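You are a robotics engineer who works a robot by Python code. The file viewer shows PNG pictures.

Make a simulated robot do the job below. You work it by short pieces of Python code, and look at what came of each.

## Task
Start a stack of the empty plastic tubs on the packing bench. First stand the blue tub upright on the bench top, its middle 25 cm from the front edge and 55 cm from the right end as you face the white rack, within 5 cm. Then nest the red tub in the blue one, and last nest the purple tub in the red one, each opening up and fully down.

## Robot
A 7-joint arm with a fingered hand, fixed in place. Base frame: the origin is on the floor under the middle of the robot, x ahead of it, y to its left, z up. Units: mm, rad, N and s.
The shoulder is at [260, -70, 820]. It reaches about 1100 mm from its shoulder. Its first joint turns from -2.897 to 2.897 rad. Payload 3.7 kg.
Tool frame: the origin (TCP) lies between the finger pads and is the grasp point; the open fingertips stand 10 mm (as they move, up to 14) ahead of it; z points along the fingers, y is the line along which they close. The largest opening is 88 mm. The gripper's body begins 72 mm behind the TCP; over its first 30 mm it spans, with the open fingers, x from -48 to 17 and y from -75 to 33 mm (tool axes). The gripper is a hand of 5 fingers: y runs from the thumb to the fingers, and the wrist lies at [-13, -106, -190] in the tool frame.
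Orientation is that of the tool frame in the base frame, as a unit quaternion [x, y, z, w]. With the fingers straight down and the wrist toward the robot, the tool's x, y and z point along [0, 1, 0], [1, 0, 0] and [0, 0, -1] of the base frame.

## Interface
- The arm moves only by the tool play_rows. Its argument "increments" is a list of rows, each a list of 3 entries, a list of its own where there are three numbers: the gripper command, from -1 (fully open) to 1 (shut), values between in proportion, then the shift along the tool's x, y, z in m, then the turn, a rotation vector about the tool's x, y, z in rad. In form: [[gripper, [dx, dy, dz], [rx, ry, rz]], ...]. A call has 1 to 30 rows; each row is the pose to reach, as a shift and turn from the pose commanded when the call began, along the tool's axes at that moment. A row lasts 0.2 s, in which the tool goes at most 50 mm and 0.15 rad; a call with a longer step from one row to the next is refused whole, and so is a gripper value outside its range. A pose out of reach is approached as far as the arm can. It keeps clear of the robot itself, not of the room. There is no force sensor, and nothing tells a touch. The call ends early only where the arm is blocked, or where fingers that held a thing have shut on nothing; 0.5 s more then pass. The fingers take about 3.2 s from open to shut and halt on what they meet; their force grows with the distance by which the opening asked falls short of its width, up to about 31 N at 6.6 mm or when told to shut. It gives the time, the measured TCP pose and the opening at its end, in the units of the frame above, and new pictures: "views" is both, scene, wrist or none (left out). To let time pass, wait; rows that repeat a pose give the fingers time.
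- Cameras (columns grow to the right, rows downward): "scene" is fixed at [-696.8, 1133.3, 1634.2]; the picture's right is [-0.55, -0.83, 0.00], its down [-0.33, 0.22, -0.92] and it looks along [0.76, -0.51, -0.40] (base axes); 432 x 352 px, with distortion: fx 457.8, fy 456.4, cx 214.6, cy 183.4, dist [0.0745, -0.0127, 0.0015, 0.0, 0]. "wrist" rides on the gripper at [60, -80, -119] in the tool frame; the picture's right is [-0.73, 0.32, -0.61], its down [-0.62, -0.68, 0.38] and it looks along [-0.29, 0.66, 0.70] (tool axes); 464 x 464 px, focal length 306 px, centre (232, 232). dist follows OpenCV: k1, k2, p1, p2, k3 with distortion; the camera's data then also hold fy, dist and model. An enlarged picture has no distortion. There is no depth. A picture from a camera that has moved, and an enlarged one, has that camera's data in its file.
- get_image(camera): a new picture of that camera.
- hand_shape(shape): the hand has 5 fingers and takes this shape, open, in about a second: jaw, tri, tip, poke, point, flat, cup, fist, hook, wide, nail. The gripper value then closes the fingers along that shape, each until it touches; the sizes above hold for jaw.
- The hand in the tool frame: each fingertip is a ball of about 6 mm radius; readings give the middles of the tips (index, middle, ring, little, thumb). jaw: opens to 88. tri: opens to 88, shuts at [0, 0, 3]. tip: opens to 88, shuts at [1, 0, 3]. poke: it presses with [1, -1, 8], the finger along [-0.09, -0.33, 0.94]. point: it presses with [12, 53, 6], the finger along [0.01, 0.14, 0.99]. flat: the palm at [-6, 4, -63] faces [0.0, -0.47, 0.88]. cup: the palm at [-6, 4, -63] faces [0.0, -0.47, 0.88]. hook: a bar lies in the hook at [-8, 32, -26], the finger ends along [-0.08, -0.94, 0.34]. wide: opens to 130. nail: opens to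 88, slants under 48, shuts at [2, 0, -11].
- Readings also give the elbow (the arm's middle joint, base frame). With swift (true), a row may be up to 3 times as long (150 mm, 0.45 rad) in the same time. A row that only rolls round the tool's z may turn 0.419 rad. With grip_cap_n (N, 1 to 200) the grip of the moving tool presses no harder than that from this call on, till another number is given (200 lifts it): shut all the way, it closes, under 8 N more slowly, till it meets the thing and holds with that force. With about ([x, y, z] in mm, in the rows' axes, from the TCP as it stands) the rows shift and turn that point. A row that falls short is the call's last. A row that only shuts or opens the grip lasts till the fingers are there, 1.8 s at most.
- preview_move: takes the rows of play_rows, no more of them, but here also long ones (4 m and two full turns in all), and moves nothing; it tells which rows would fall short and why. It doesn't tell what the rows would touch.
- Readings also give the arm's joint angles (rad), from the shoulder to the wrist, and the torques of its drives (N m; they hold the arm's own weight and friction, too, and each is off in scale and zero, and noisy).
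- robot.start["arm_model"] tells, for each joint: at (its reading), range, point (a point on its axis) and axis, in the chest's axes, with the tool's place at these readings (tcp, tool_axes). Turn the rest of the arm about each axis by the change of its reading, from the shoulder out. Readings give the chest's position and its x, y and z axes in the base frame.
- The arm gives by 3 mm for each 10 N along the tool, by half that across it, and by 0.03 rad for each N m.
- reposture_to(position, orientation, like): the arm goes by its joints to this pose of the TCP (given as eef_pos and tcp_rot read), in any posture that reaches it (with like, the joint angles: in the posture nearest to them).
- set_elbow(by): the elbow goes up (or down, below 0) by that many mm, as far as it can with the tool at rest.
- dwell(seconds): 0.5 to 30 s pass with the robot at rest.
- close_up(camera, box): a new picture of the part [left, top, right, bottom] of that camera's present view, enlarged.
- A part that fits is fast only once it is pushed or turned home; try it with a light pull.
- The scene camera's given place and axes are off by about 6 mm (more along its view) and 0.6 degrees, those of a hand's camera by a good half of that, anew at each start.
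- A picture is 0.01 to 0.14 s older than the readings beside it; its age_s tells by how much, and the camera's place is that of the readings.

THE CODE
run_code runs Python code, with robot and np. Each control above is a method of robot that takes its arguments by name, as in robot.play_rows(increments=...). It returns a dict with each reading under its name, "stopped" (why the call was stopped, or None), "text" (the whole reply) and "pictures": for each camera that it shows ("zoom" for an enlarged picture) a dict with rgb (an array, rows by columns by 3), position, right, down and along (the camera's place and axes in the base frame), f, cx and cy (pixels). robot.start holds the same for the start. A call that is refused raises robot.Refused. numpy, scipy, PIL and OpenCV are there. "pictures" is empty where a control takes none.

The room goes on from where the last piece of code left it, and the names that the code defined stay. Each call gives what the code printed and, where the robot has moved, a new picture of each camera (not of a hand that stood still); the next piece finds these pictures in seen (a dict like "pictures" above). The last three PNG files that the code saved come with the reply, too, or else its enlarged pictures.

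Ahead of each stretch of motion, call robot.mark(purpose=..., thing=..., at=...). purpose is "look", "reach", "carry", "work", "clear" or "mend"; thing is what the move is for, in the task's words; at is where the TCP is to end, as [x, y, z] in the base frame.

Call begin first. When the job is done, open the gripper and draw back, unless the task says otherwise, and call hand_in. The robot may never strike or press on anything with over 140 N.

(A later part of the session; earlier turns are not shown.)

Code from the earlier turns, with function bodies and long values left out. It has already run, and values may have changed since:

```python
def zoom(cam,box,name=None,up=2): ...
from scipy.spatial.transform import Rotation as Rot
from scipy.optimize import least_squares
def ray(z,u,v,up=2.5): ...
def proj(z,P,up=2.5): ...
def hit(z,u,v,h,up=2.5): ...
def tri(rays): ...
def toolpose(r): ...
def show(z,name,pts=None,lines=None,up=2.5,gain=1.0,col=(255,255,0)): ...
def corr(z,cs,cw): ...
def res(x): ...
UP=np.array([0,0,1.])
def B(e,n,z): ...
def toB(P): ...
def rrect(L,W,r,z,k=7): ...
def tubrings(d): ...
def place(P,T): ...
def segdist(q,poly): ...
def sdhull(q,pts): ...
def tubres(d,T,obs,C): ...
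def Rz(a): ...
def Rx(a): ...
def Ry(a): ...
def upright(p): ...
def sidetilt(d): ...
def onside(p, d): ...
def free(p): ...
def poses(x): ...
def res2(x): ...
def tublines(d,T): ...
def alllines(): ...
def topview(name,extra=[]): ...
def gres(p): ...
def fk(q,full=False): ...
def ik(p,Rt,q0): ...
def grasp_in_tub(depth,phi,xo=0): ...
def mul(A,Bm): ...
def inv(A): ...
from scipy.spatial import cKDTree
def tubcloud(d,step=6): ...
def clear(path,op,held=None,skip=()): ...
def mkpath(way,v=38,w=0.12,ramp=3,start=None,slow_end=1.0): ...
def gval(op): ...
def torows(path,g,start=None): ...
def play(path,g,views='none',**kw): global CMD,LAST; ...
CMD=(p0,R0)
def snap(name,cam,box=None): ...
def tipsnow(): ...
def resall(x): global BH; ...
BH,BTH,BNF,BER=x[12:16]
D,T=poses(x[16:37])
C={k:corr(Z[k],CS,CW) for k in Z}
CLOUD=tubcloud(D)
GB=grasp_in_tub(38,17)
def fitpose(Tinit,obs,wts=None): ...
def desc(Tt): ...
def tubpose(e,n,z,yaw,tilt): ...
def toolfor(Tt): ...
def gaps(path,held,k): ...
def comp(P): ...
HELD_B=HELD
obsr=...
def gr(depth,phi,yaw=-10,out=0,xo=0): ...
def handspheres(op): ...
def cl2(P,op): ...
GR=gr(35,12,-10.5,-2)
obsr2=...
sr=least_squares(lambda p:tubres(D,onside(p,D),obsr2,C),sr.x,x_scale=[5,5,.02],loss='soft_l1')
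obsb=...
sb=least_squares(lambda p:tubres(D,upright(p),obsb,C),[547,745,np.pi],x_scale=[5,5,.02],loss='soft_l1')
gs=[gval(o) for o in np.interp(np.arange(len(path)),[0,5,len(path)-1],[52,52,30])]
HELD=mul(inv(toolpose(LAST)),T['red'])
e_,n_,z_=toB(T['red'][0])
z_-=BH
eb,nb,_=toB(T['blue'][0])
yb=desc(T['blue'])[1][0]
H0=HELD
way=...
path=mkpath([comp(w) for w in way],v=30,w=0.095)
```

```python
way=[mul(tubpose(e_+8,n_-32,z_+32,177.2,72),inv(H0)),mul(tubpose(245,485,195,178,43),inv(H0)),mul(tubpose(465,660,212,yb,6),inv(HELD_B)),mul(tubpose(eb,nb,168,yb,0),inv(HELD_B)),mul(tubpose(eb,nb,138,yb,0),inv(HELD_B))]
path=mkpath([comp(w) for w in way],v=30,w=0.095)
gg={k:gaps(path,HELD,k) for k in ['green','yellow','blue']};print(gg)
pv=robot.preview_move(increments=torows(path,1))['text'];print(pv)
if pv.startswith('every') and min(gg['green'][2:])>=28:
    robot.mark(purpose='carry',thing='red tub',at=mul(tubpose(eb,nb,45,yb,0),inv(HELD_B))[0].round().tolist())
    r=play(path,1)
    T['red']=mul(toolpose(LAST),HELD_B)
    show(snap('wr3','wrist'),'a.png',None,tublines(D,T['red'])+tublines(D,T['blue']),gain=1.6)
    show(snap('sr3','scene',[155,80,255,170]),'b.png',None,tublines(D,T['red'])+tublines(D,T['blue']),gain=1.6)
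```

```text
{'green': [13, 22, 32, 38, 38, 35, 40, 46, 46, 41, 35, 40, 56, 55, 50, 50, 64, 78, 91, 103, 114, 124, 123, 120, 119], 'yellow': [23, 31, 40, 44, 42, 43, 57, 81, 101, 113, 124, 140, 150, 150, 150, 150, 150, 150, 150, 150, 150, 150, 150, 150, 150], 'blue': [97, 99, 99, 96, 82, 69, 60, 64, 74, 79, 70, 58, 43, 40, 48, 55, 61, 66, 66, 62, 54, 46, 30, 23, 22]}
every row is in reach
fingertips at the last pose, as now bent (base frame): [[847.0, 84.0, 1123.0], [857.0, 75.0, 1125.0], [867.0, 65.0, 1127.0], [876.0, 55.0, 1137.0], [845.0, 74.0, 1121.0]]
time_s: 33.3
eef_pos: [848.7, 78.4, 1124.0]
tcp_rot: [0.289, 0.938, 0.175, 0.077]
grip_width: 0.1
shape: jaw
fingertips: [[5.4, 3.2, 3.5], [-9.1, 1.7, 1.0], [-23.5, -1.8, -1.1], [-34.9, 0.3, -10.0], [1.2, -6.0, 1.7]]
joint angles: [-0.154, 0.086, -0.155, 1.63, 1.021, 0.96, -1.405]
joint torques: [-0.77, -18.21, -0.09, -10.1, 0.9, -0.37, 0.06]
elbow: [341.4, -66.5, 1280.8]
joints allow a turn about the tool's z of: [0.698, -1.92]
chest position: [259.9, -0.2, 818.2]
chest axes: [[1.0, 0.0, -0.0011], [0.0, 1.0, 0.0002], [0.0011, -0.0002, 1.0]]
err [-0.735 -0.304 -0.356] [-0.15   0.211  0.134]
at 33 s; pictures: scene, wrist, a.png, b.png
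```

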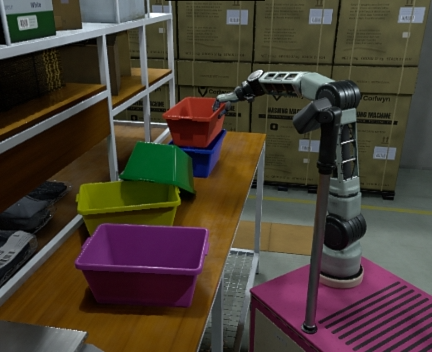

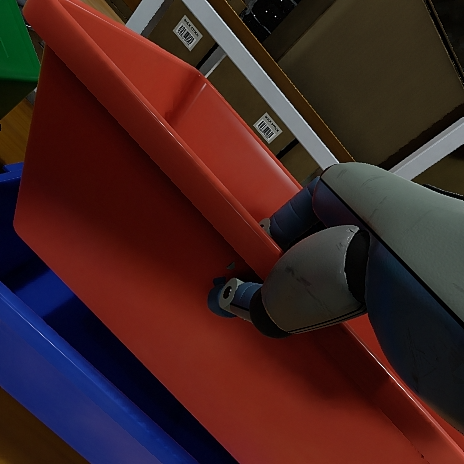

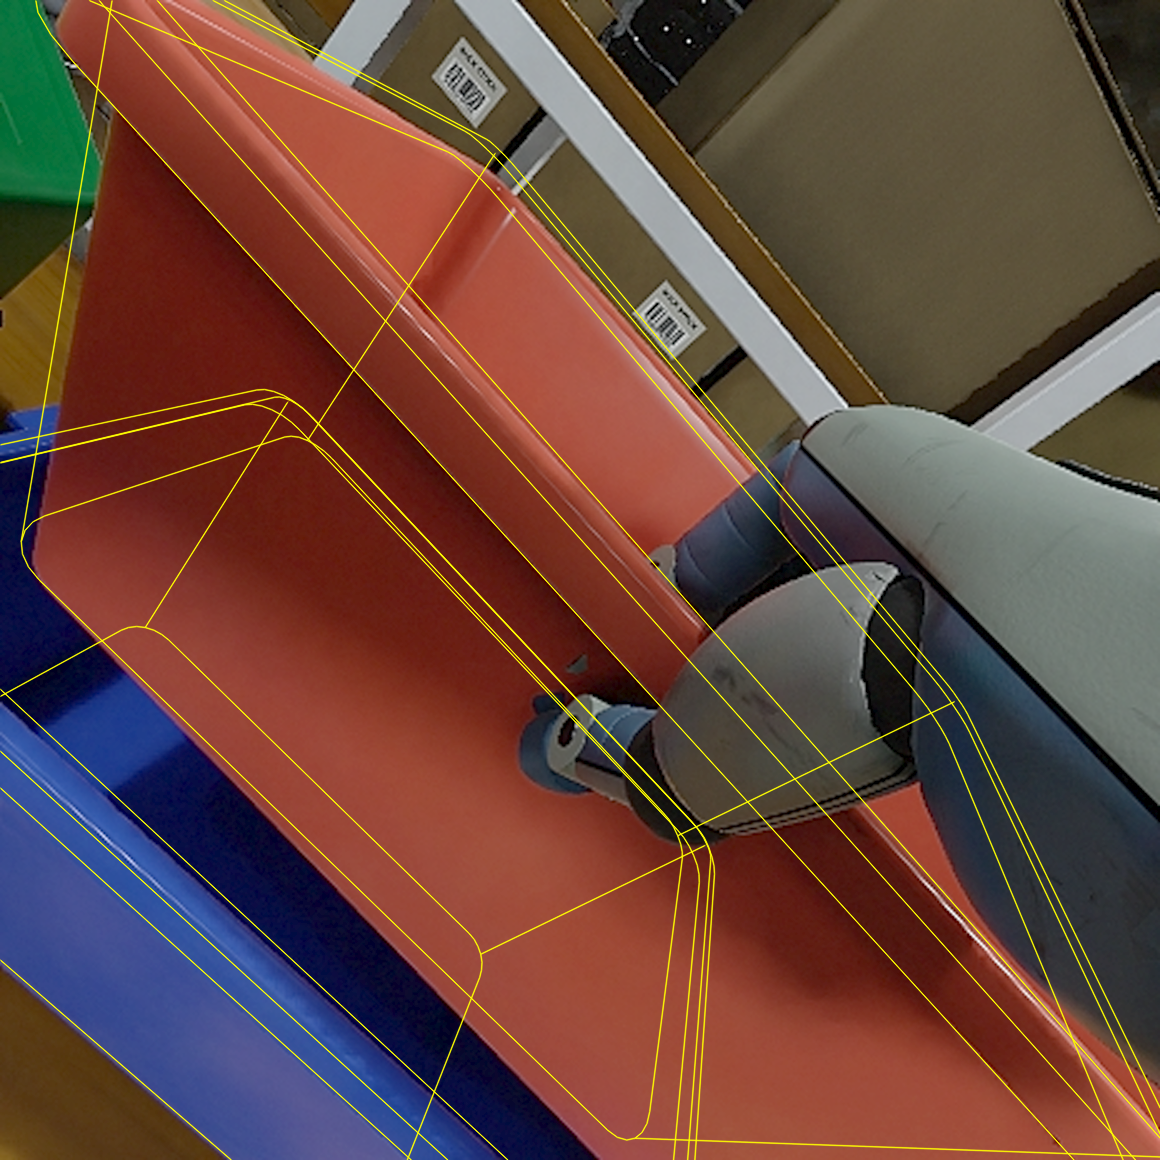

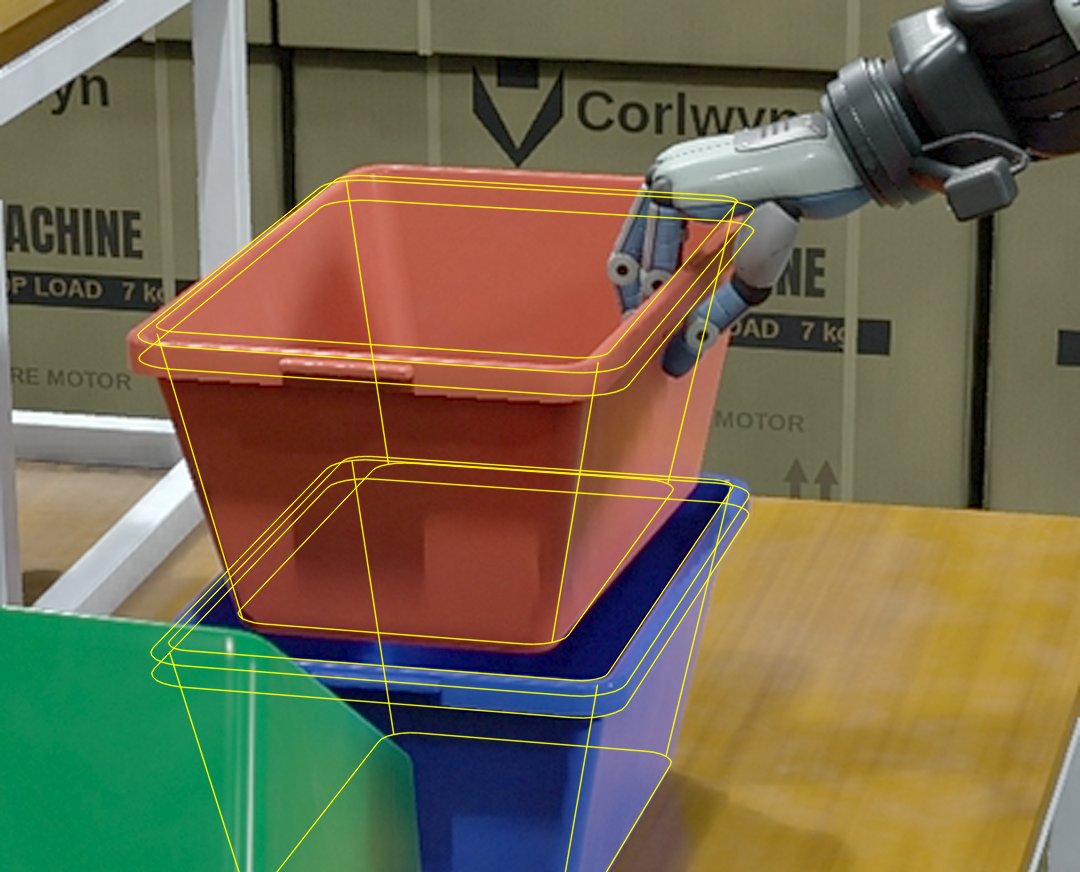

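```python
Tr=fitpose(T['red'],[('wr3','body',[(112,125),(75,330),(35,550),(40,578),(200,750),(400,955),(595,1155)]),
('wr3','rim',[(205,2),(350,88),(470,157),(510,190),(640,335),(748,463),(60,35),(80,78)]),('wr3','lip',[(200,218),(420,458)]),('wr3','top',[(430,305),(640,550)]),
('sr3','rim',[(370,164),(500,168),(640,176),(320,183),(220,264),(135,330),(127,350),(135,374)]),('sr3','body',[(730,335),(697,485),(640,555),(565,642),(520,652),(400,644),(275,636),(160,385),(195,490),(232,600)]),('sr3','lip',[(220,383),(450,397),(560,403),(620,385)])])
print(desc(Tr));T['red']=Tr
HELD=mul(inv(toolpose(LAST)),Tr);Gt=inv(HELD);print(Gt[0],np.degrees(Rot.from_matrix(GB[1].T@Gt[1]).as_rotvec()))
obsb2=obsb+[('wr3','body',[(0,964),(225,1157)]),('wr3','inner',[(0,703),(250,937),(490,1156)]),('sr3','body',[(715,585),(672,765),(612,868)]),('sr3','lip',[(480,709),(590,717),(680,620)]),('sr3','rim',[(749,497),(720,476),(180,615),(215,577)])]
sb=least_squares(lambda p:tubres(D,upright(p),obsb2,C),sb.x,x_scale=[5,5,.02],loss='soft_l1')
T['blue']=upright(sb.x);print(desc(T['blue']),np.round(sb.fun,1))
eb,nb,_=toB(T['blue'][0]);yb=desc(T['blue'])[1][0]
for zz in [55,50,45,40,36,32]:
    P=toolfor(tubpose(eb,nb+2,zz,yb,0));S=handspheres(0);X=place(S[:,:3],P)
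    dd=cKDTree(place(tubcloud(D,2),T['blue'])).query(X)[0]-S[:,3];print(zz,dd.min().round(1),S[dd.argmin()])
show(C['sr3'],'b.png',None,tublines(D,T['red'])+tublines(D,T['blue']),gain=1.6)
show(C['wr3'],'a.png',None,tublines(D,T['red'])+tublines(D,T['blue']),gain=1.6)
```

```text
fit [-5.269  3.109 -0.64 ] [ 1.349  1.972 -3.777] [-0.6 -0.1  0.6  0.3  0.6  0.6  0.6  0.  -0.1  0.3 -0.3 -0.2 -1.4 -0.5
  2.1  3.9  4.  -4.2 -1.6  0.7  0.4 -0.1  4.3  2.3  1.6  1.5  0.  -0.4
  0.7  1.5  1.1 -1.  -0.3  0.4  0.1  0.9  1.6 -0.4 -0.6 -0.8  0.9]
(array([ 555.4,  737.9, 1023.3]), array([175.4,   1.7,   1.2]))
[ 1.096 84.96  99.029] [  4.34    5.46  -13.847]
(array([548.9, 742.6, 887.8]), array([179.1,   0. ,   0. ])) [ 1.4  1.3 -1.3 -3.6 -1.   0.1  0.  -0.5 -0.5  0.3  0.8 -0.6  1.9  1.2
  0.9 -0.4 -0.7  0.1  0.5  0.6 -0.2  3.4  3.8  2.6  0.   0.2  1.  -0.4
 -0.  -0.7 -0.6  0.   0.3  0.9]
55 9.0 [ 0.  -7.   2.   8.5]
50 4.8 [ 0.  -7.   2.   8.5]
45 1.4 [ 0.  -7.   2.   8.5]
40 -2.8 [ 0.    -9.667 -3.333  8.5  ]
36 -4.6 [ 0.    -9.667 -3.333  8.5  ]
32 -7.8 [  0.    -12.333  -8.667   8.5  ]
at 33 s; pictures: b.png, a.png
```

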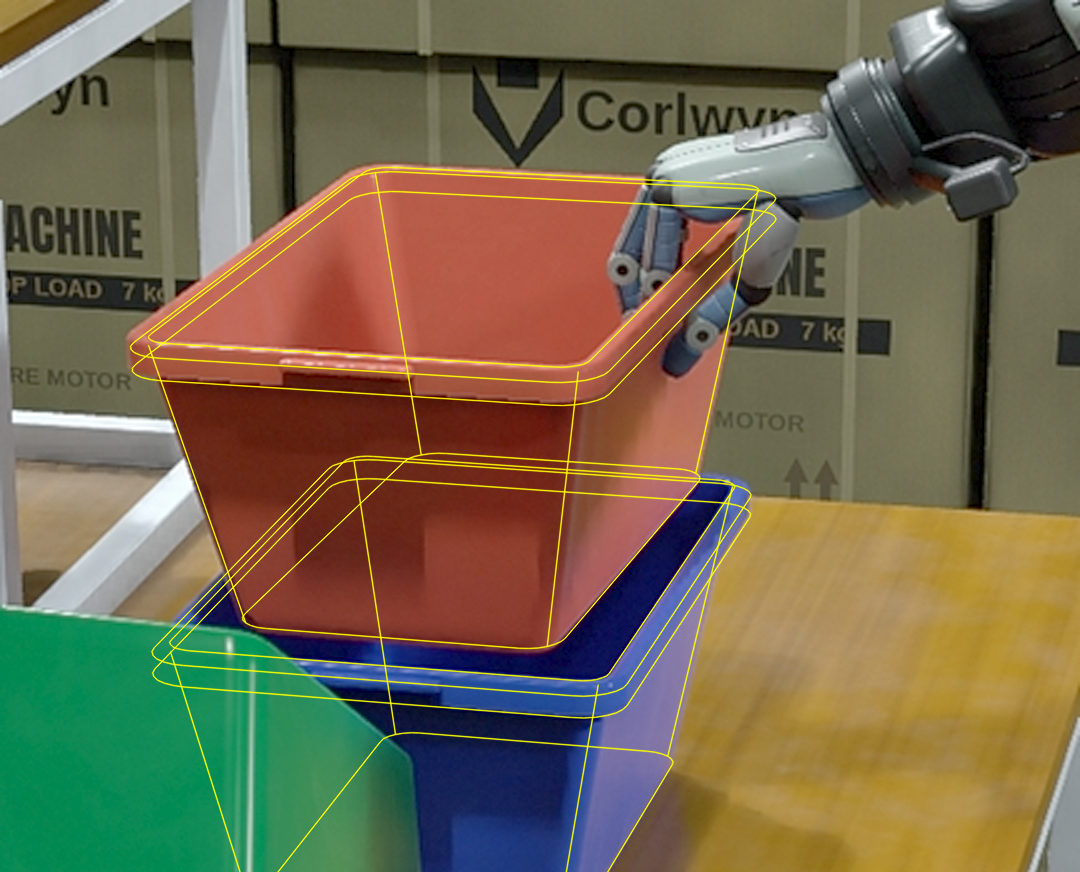

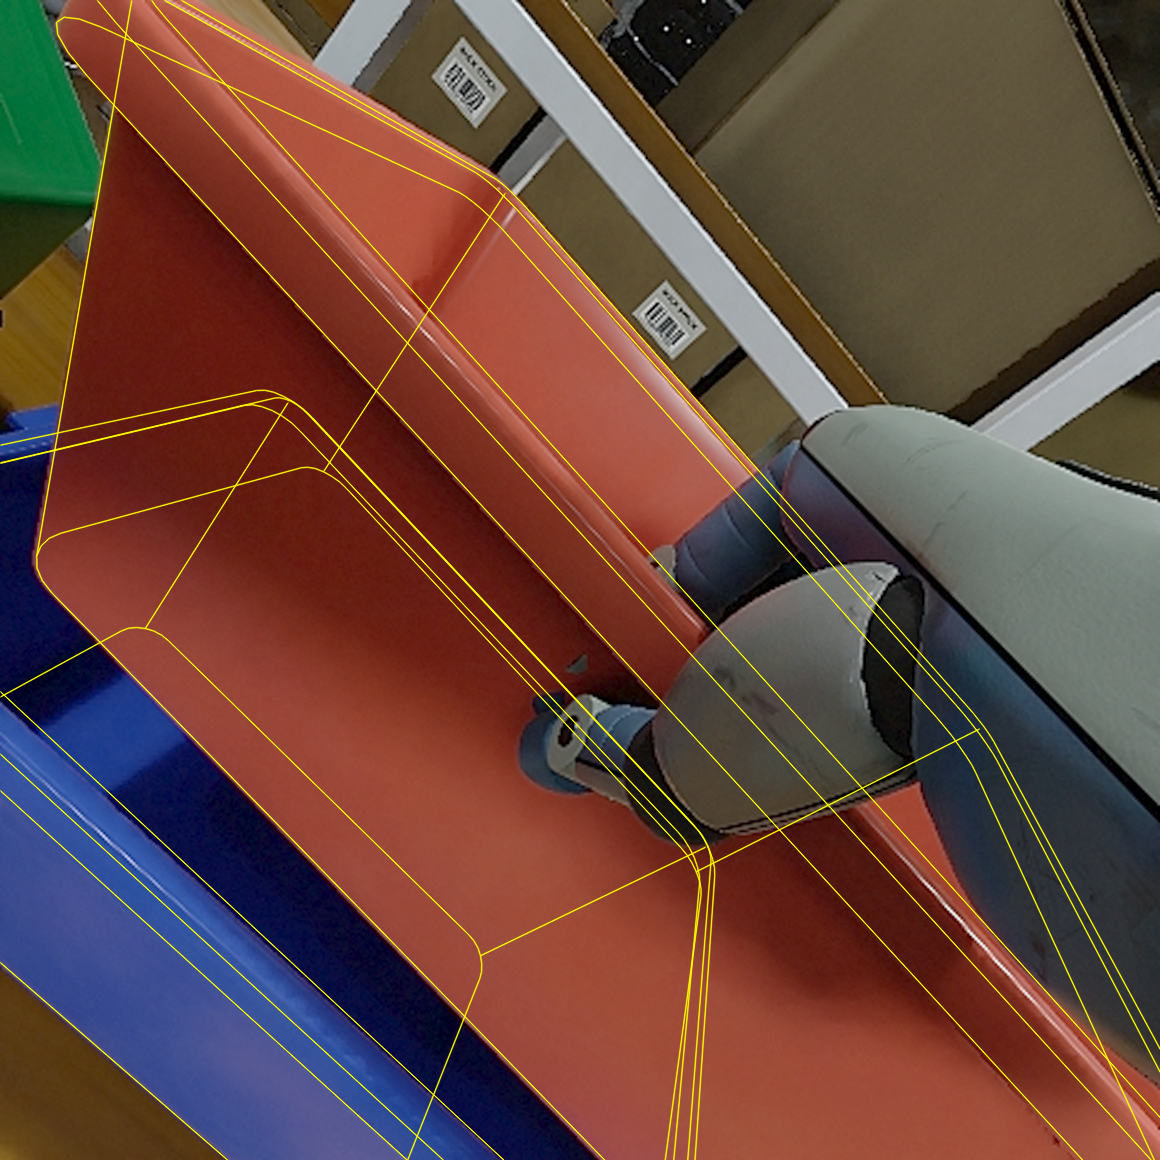

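```python
ERR=B(-0.3,-0.3,0.5)
path=mkpath([comp(toolfor(tubpose(eb,nb+1.5,95,yb,0))),comp(toolfor(tubpose(eb,nb+2,45,yb,0)))],v=16,w=0.05,ramp=2,slow_end=1.5)
pv=robot.preview_move(increments=torows(path,1))['text'];print(len(path),pv)
if pv.startswith('every'):
    robot.mark(purpose='carry',thing='red tub',at=path[-1][0].round().tolist())
    r=play(path,1)
    T['red']=mul(toolpose(LAST),HELD);print(desc(T['red']))
    show(snap('wr4','wrist'),'a.png',gain=1.6)
    show(snap('sr4','scene',[160,105,250,180]),'b.png',gain=1.6)
```

```text
9 every row is in reach
fingertips at the last pose, as now bent (base frame): [[850.0, 86.0, 1030.0], [861.0, 76.0, 1032.0], [871.0, 66.0, 1032.0], [880.0, 58.0, 1042.0], [849.0, 76.0, 1028.0]]
time_s: 35.4
eef_pos: [853.8, 80.2, 1032.9]
tcp_rot: [0.261, 0.944, 0.193, 0.063]
grip_width: 0.1
shape: jaw
fingertips: [[5.4, 3.2, 3.5], [-9.3, 0.8, 0.8], [-22.9, -2.9, 0.1], [-34.9, 0.3, -10.0], [1.2, -7.1, 2.0]]
joint angles: [-0.115, 0.15, -0.136, 1.787, 1.208, 0.946, -1.691]
joint torques: [-0.5, -19.5, 0.03, -10.05, 0.9, -0.01, 0.06]
elbow: [370.2, -63.0, 1274.9]
joints allow a turn about the tool's z of: [0.698, -2.094]
chest position: [260.0, -0.2, 818.2]
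chest axes: [[1.0, 0.0, -0.0012], [0.0, 1.0, 0.0002], [0.0012, -0.0002, 1.0]]
err [0.22  0.533 1.55 ] [0.119 0.037 0.084]
(array([549.4, 745.2, 933.7]), array([179. ,  -0. ,   0.1]))
at 35 s; pictures: scene, wrist, a.png, b.png
```

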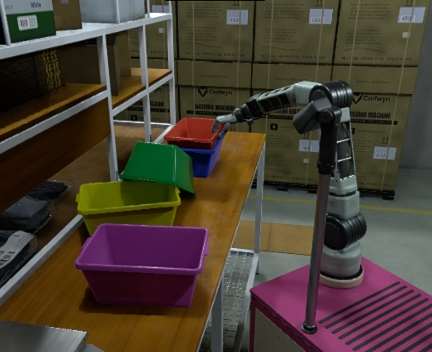

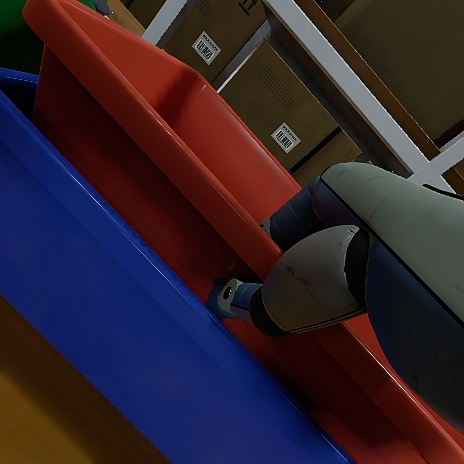

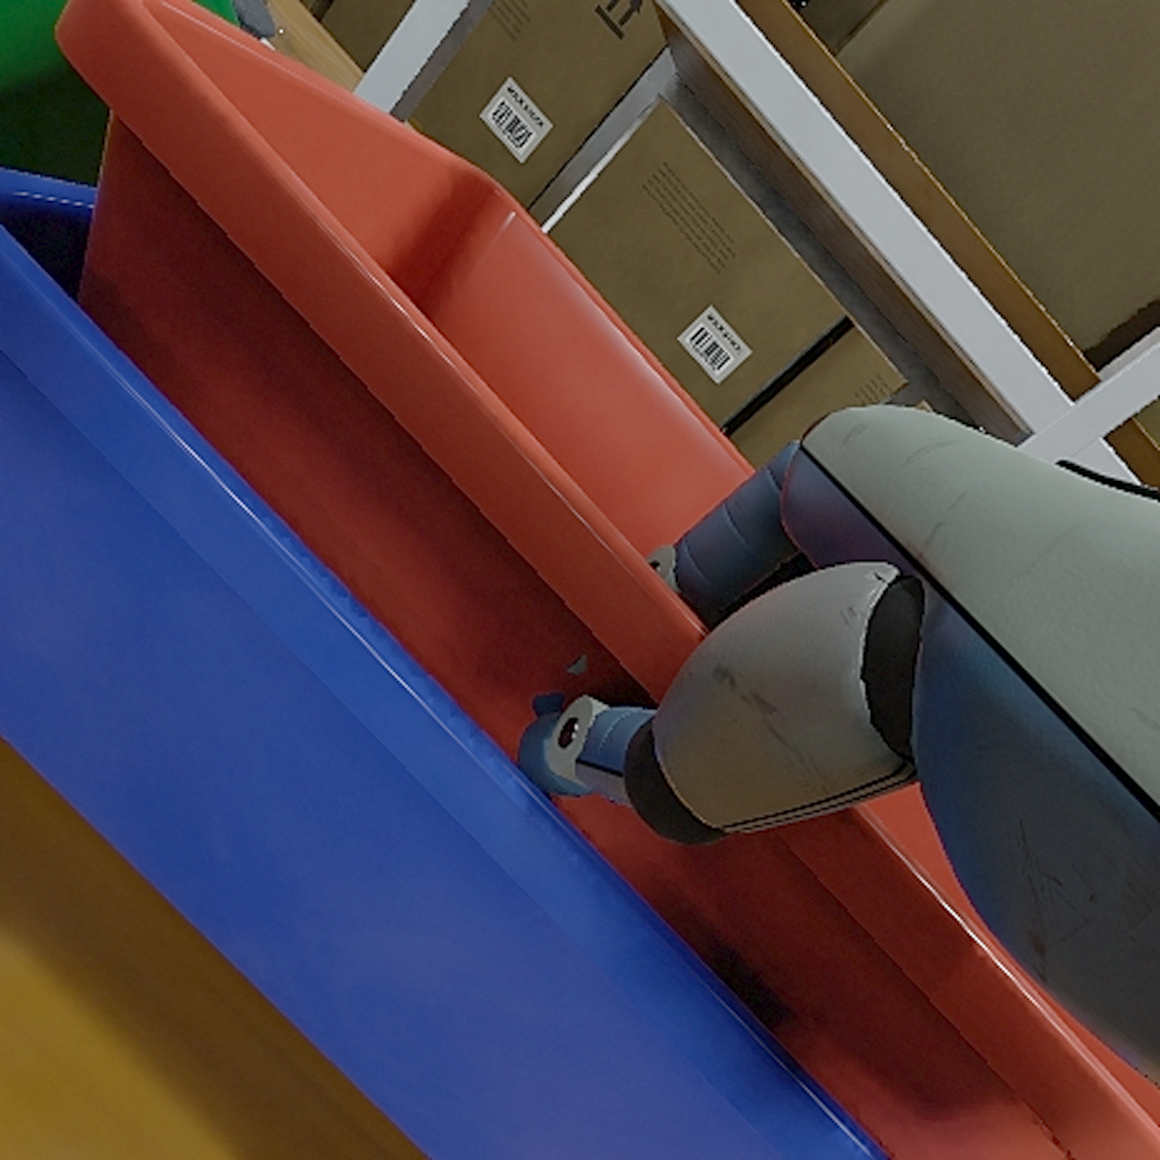

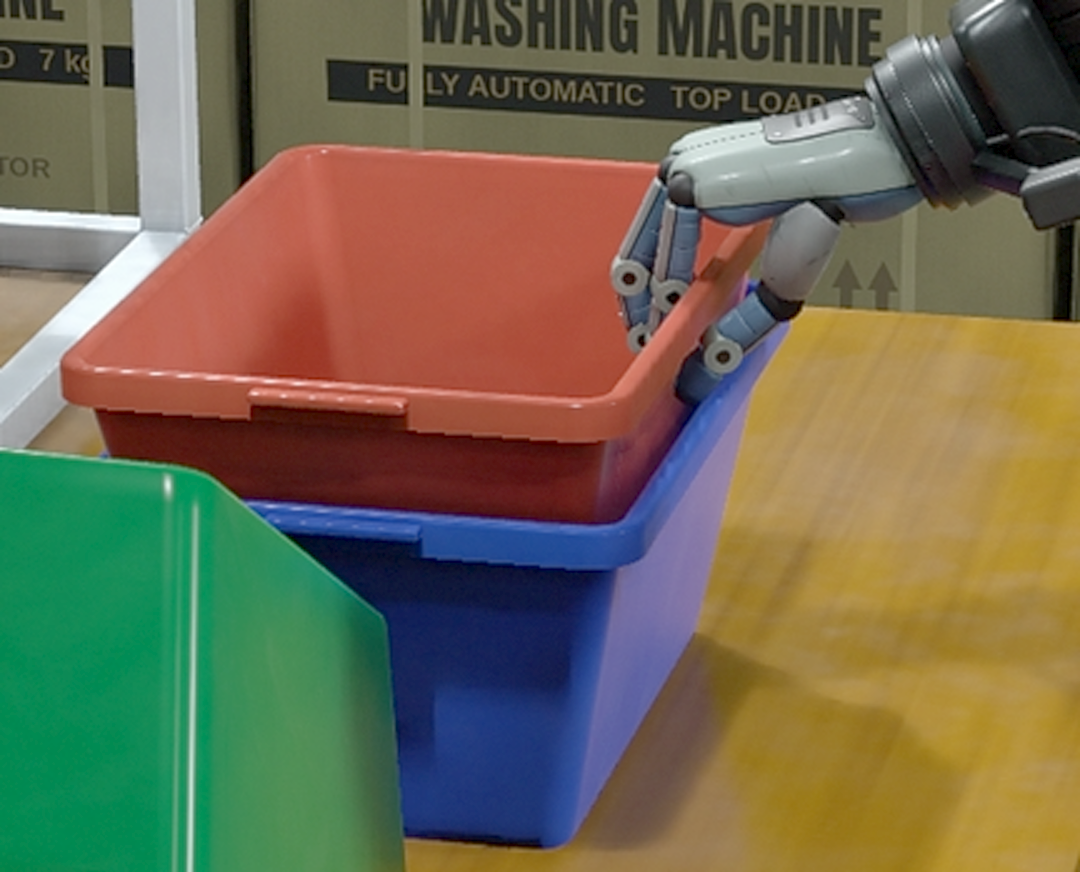

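```python
HELD_R=HELD
path=[(CMD[0]+B(0,0,dz),CMD[1]) for dz in [1.5,3,4.5,5.5,6.5,7.5,8.5,9.5]]
robot.mark(purpose='clear',thing='red tub',at=path[-1][0].round().tolist())
r=play(path,gval(48))
show(snap('wr5','wrist'),'a.png',gain=1.6)
show(snap('sr5','scene',[160,105,250,180]),'b.png',gain=1.6)
```

```text
time_s: 37.5
eef_pos: [852.0, 79.2, 1042.0]
tcp_rot: [0.261, 0.944, 0.193, 0.062]
grip_width: 54.0
shape: jaw
fingertips: [[4.6, 30.6, 3.2], [-9.0, 30.3, 3.5], [-22.4, 30.3, 0.0], [-36.9, 32.0, -9.8], [-2.2, -37.7, 0.5]]
joint angles: [-0.115, 0.141, -0.138, 1.773, 1.19, 0.953, -1.663]
joint torques: [-0.32, -17.43, 0.3, -8.95, 0.62, -0.12, 0.08]
elbow: [367.5, -61.7, 1275.2]
joints allow a turn about the tool's z of: [0.698, -2.094]
chest position: [259.9, -0.2, 818.2]
chest axes: [[1.0, 0.0, -0.0011], [0.0, 1.0, 0.0003], [0.0011, -0.0003, 1.0]]
err [-0.346 -1.447  1.15 ] [0.149 0.145 0.106]
at 37 s; pictures: scene, wrist, a.png, b.png
```

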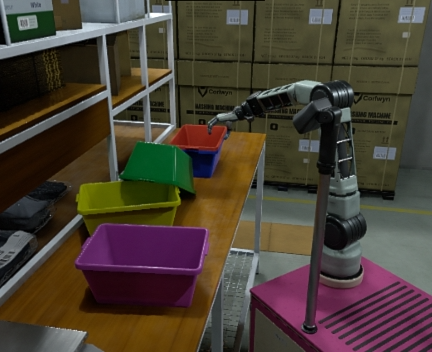

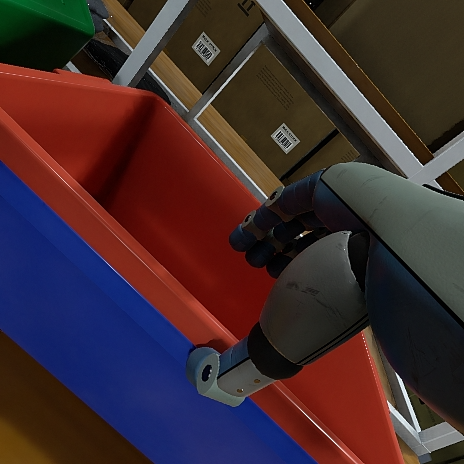

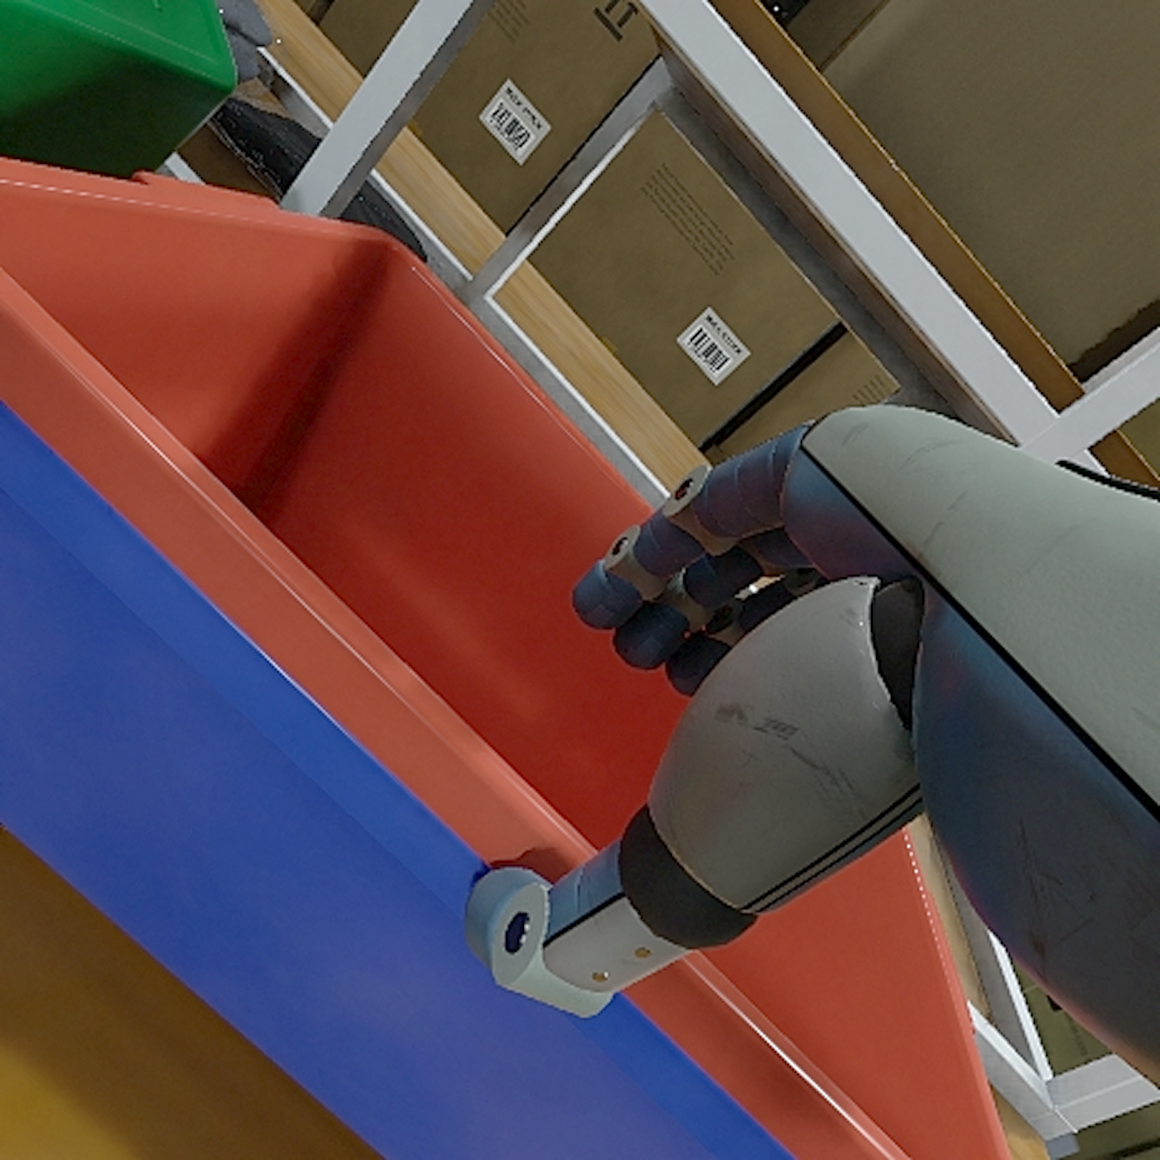

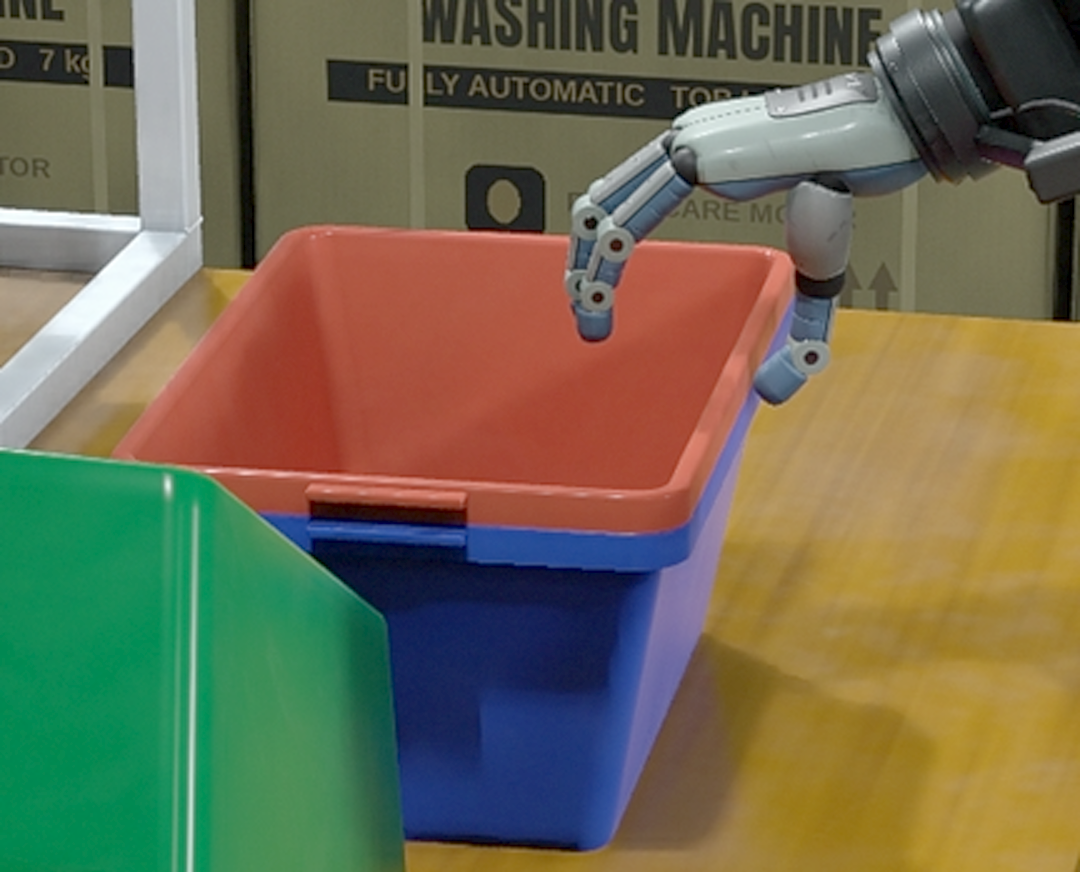

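```python
show(snap('wr6','wrist',[160,310,270,420]),'a.png',gain=1.6)
show(snap('sr6','scene',[195,110,255,160]),'b.png',gain=1.6)
def stackfit(obs_by_level,x0):
    def f(p):
        out=[]
        for lv,ob in obs_by_level.items():
            U=upright(p[:3]);out+=tubres(D,(U[0]+UP*(p[2+lv] if lv else 0),U[1]),ob,C)
        return out
    so=least_squares(f,x0,x_scale=[5,5,.02]+[5]*(len(x0)-3),loss='soft_l1');print(so.x,np.degrees(so.x[2]),np.round(so.fun,1));return so.x
xs_=stackfit({0:[('sr5','body',[(735,490),(705,632),(660,738),(612,842),(580,850),(420,842)]),('sr5','lip',[(520,564),(640,572),(688,552)]),('wr5','body',[(0,826),(200,993),(390,1157)]),('wr5','lip',[(0,490),(250,707),(440,872)])],
1:[('sr5','rim',[(310,226),(500,233),(760,245),(793,265),(265,255),(190,355),(120,443)]),('sr5','lip',[(520,527),(640,533)]),('wr5','rim',[(0,157),(120,178),(350,222),(460,296),(650,507),(920,880),(1005,1155)]),('wr5','lip',[(0,400),(250,638),(470,848),(780,1148)])]},[549,735,np.pi,14])
T['blue']=upright(xs_[:3]);T['red']=(T['blue'][0]+UP*xs_[3],T['blue'][1])
print(place(tipsnow(),inv(T['red'])))
```

```text
[543.752 733.87    3.186  13.974] 182.518551899109 [ 0.1  1.3  1.2  0.8 -1.6 -1.  -1.1 -0.5 -2.1  1.1 -0.6 -0.9  0.6 -3.5
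 -6.5  0.4  0.4  0.8  0.1  1.3  0.6  1.1 -0.6 -0.7  0.3  0.7  0.4  1.1
 -0.4 -1.9 -2.3  0.8  0.6  0.5  1.4]
[[ 11.119  47.566 149.329]
 [ -2.249  45.035 149.157]
 [-15.606  43.762 152.588]
 [-30.124  43.212 162.493]
 [ -8.525 108.659 124.83 ]]
at 37 s; pictures: a.png, b.png
```

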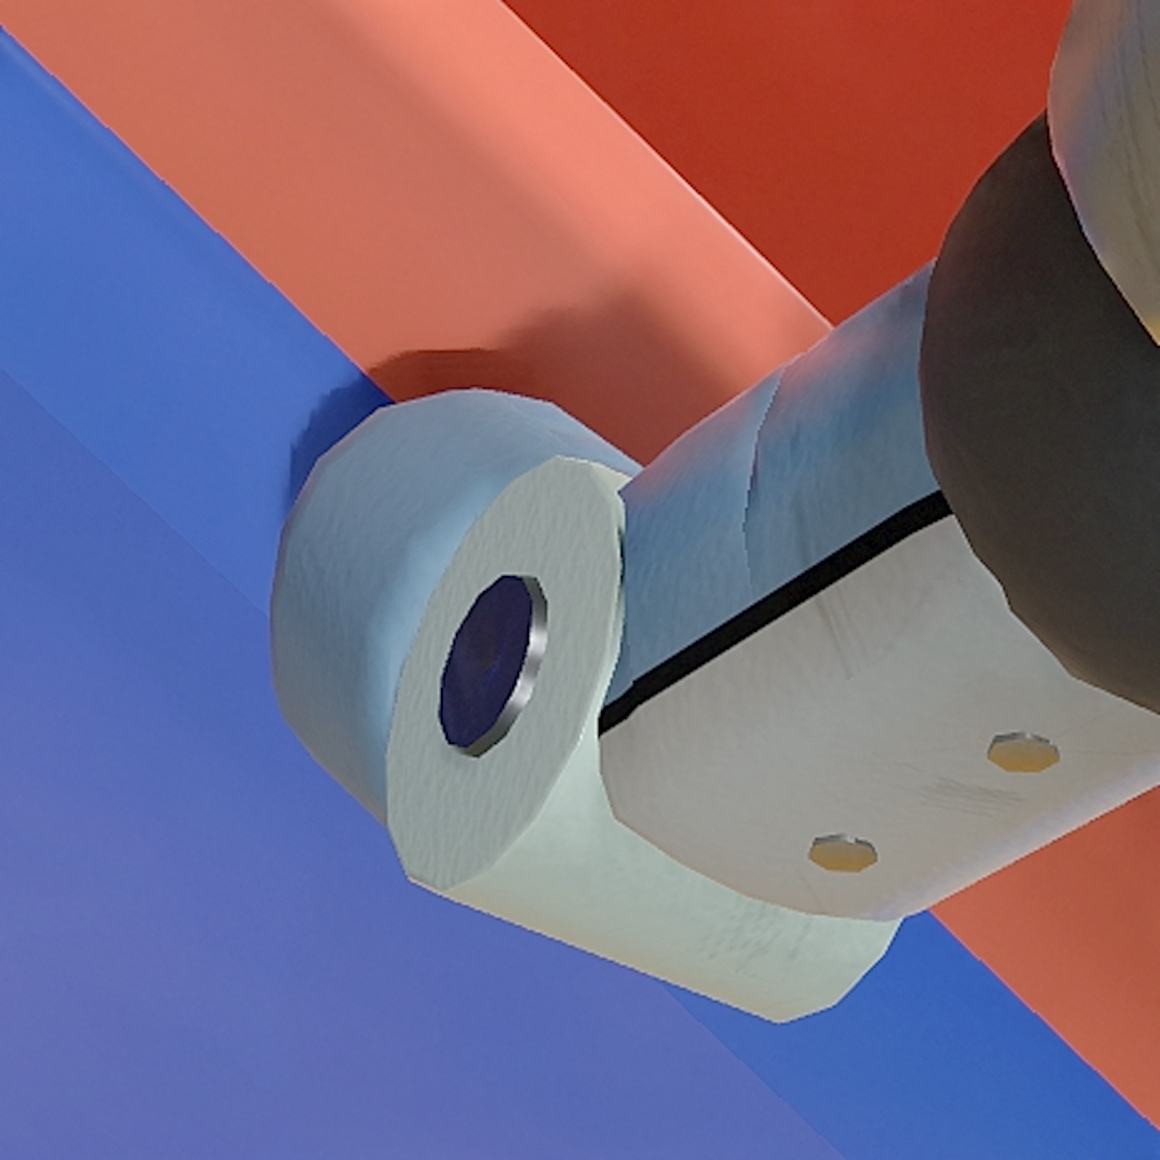

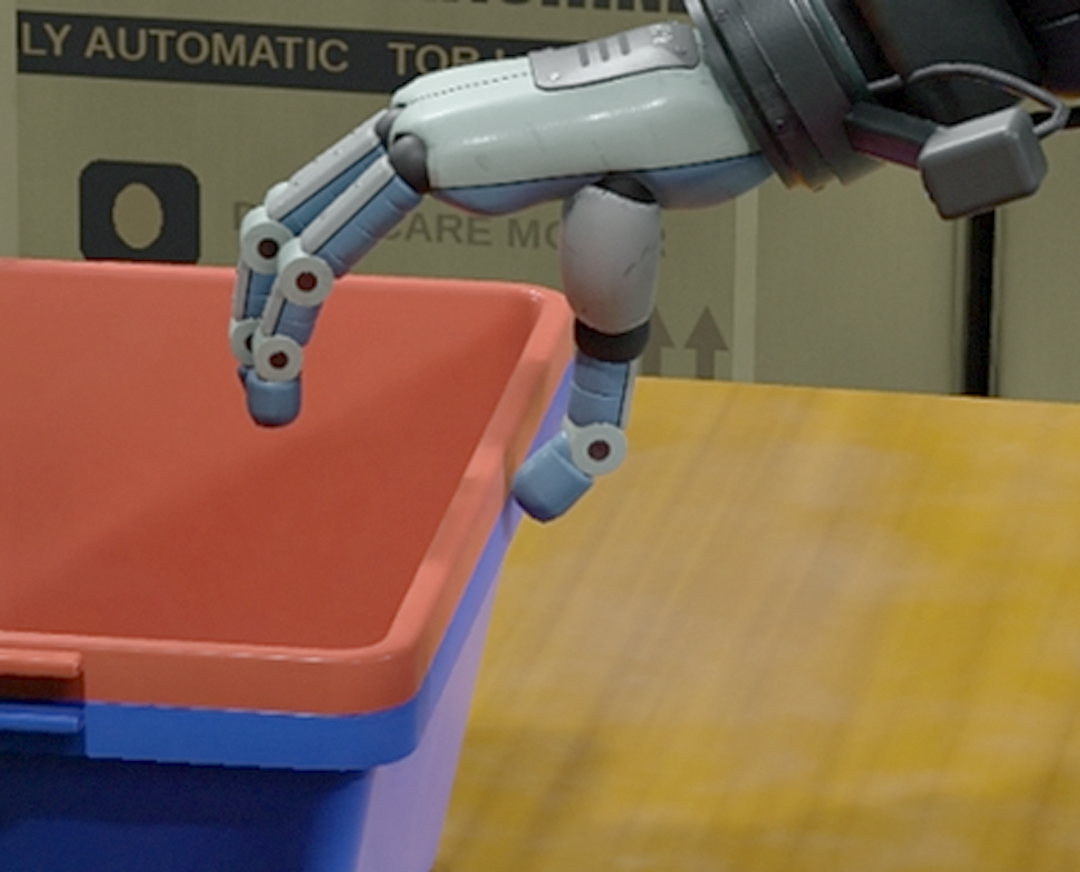

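```python
TP=mul(T['purple'],(np.zeros(3),Rz(np.pi)));T['purple']=TP;print(desc(TP))
GP=gr(34,11.5,-12,-2)
back=(CMD[0]+B(0,-22,12),CMD[1])
preP=mul(TP,gr(-22,8,-12,-2))
def slerp(Ra,Rb,t): return Ra@Rot.from_rotvec(t*Rot.from_matrix(Ra.T@Rb).as_rotvec()).as_matrix()
up1=(CMD[0]+B(-8,-40,50),CMD[1])
p_clear=mkpath([back,up1],v=20,ramp=2)
print(len(p_clear),np.array([toB(P[0]) for P in p_clear]).round())
Rup=mul(TP,gr(-22,0,-12,-2))[1]
path=mkpath([(B(180,560,1165),slerp(CMD[1],Rup,0.5)),(B(-200,650,1130),Rup),preP],v=40,w=0.11,start=up1)
print(len(path),clear(path,50))
print(np.array([toB(P[0]) for P in path]).round())
def armclear(path,q):
    tr=cKDTree(np.vstack([place(CLOUD,T[k]) for k in ['green','yellow']]));o=[]
    for P in path:
        q,_=ik(*P,q);pts=fk(q,True)[2];X=np.linspace(pts[4],pts[5],10);o.append(round(tr.query(X)[0].min()-55))
    return o,q
print(armclear(path[::2]+[path[-1],mul(TP,GP)],np.array(LAST['joint angles'])))
print(clear([mul(TP,GP)],50))
print(robot.preview_move(increments=torows([up1]+path+[mul(TP,GP)],gval(50)))['text'])
```

```text
(array([-335.4,  666.4,  887.8]), array([-83.7,   0. ,   0. ]))
6 [[ 547.  656. 1042.]
 [ 547.  644. 1048.]
 [ 546.  632. 1060.]
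 [ 543.  625. 1075.]
 [ 540.  621. 1087.]
 [ 539.  620. 1091.]]
25 {'hand-purple': (18, 24), 'hand-yellow': (91, 24), 'hand-red': (50, 0), 'hand-blue': (61, 0), 'hand-green': (102, 12)}
[[ 533.  618. 1093.]
 [ 515.  612. 1099.]
 [ 485.  602. 1109.]
 [ 449.  592. 1121.]
 [ 412.  583. 1131.]
 [ 374.  576. 1141.]
 [ 336.  570. 1149.]
 [ 297.  565. 1156.]
 [ 258.  562. 1161.]
 [ 218.  561. 1164.]
 [ 179.  560. 1165.]
 [ 139.  562. 1165.]
 [ 100.  566. 1164.]
 [  61.  573. 1162.]
 [  22.  581. 1160.]
 [ -16.  589. 1158.]
 [ -55.  599. 1155.]
 [ -92.  610. 1151.]
 [-130.  622. 1146.]
 [-167.  635. 1140.]
 [-201.  651. 1129.]
 [-224.  663. 1100.]
 [-234.  671. 1069.]
 [-237.  676. 1050.]
 [-238.  677. 1044.]]
([379, 373, 360, 344, 321, 286, 239, 185, 146, 142, 146, 102, 81, 81, 45], array([-0.918,  0.592,  0.586,  1.318,  0.766,  1.084, -1.621]))
{'hand-purple': (14, 0), 'hand-yellow': (33, 0), 'hand-red': (433, 0), 'hand-blue': (436, 0), 'hand-green': (61, 0)}
every row is in reach
fingertips at the last pose, as now bent (base frame): [[274.0, 662.0, 999.0], [280.0, 675.0, 999.0], [288.0, 687.0, 1002.0], [295.0, 697.0, 1013.0], [335.0, 640.0, 976.0]]
at 37 s; pictures: scene, wrist
```

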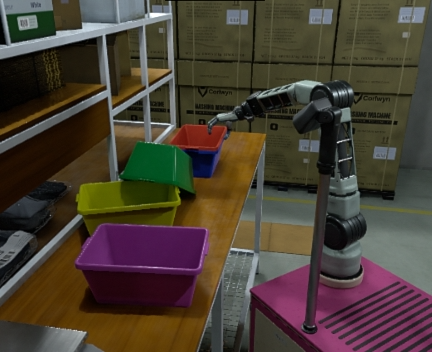

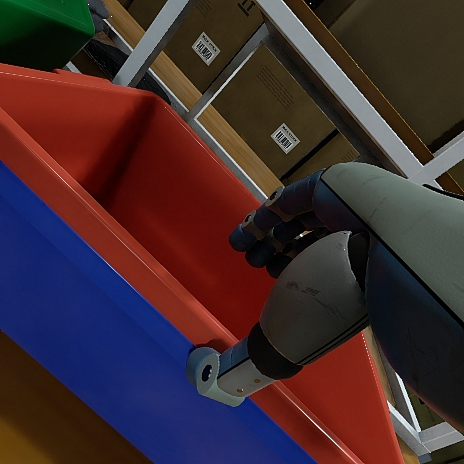

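```python
robot.mark(purpose='clear',thing='red tub',at=up1[0].round().tolist())
r=play(p_clear,gval(54))
if not r['stopped'] and abs(r['grip_width']-54)<3:
    robot.mark(purpose='reach',thing='purple tub',at=mul(TP,GP)[0].round().tolist())
    r=play(path,gval(54))
show(snap('wp1','wrist'),'a.png',None,alllines(),gain=1.5)
show(snap('sp1','scene',[68,150,228,315]),'b.png',tipsnow(),tublines(D,T['purple']),gain=1.5)
show(snap('ss1','scene',[160,105,250,180]),'c.png',None,tublines(D,T['red'])+tublines(D,T['blue']),gain=1.6)
```

```text
time_s: 39.2
eef_pos: [818.1, 55.2, 1092.8]
tcp_rot: [0.261, 0.944, 0.193, 0.063]
grip_width: 54.8
shape: jaw
fingertips: [[5.1, 32.9, 2.5], [-9.3, 32.8, 3.0], [-23.5, 33.3, 0.1], [-36.0, 35.2, -10.5], [-0.4, -32.7, 2.4]]
joint angles: [-0.094, 0.051, -0.154, 1.761, 1.117, 1.028, -1.571]
joint torques: [-0.54, -14.71, 0.05, -9.01, 0.68, -0.08, 0.02]
elbow: [328.1, -71.7, 1286.1]
joints allow a turn about the tool's z of: [0.873, -2.094]
chest position: [259.8, -0.2, 818.2]
chest axes: [[1.0, 0.0, -0.001], [0.0, 1.0, 0.0003], [0.001, -0.0003, 1.0]]
err [ 0.657 -2.389  1.95 ] [0.119 0.037 0.084]
time_s: 45.1
eef_pos: [310.4, 646.8, 1045.6]
tcp_rot: [-0.519, 0.839, 0.149, -0.067]
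grip_width: 54.8
shape: jaw
fingertips: [[5.1, 32.9, 2.5], [-9.3, 32.8, 3.0], [-23.5, 33.3, 0.1], [-36.0, 35.2, -10.5], [-0.4, -32.7, 2.4]]
joint angles: [-0.922, 0.562, 0.609, 1.203, 0.653, 1.169, -1.468]
joint torques: [-0.44, -27.6, 4.73, -8.53, 0.67, -0.26, 0.03]
elbow: [407.5, 165.0, 1195.6]
joints allow a turn about the tool's z of: [2.094, -1.047]
chest position: [261.5, 0.8, 817.5]
chest axes: [[1.0, 0.0, -0.0009], [0.0, 1.0, -0.0008], [0.0009, 0.0008, 1.0]]
err [-0.25  -0.33   1.758] [ 0.137 -0.135 -0.044]
at 45 s; pictures: scene, wrist, a.png, b.png, c.png
```

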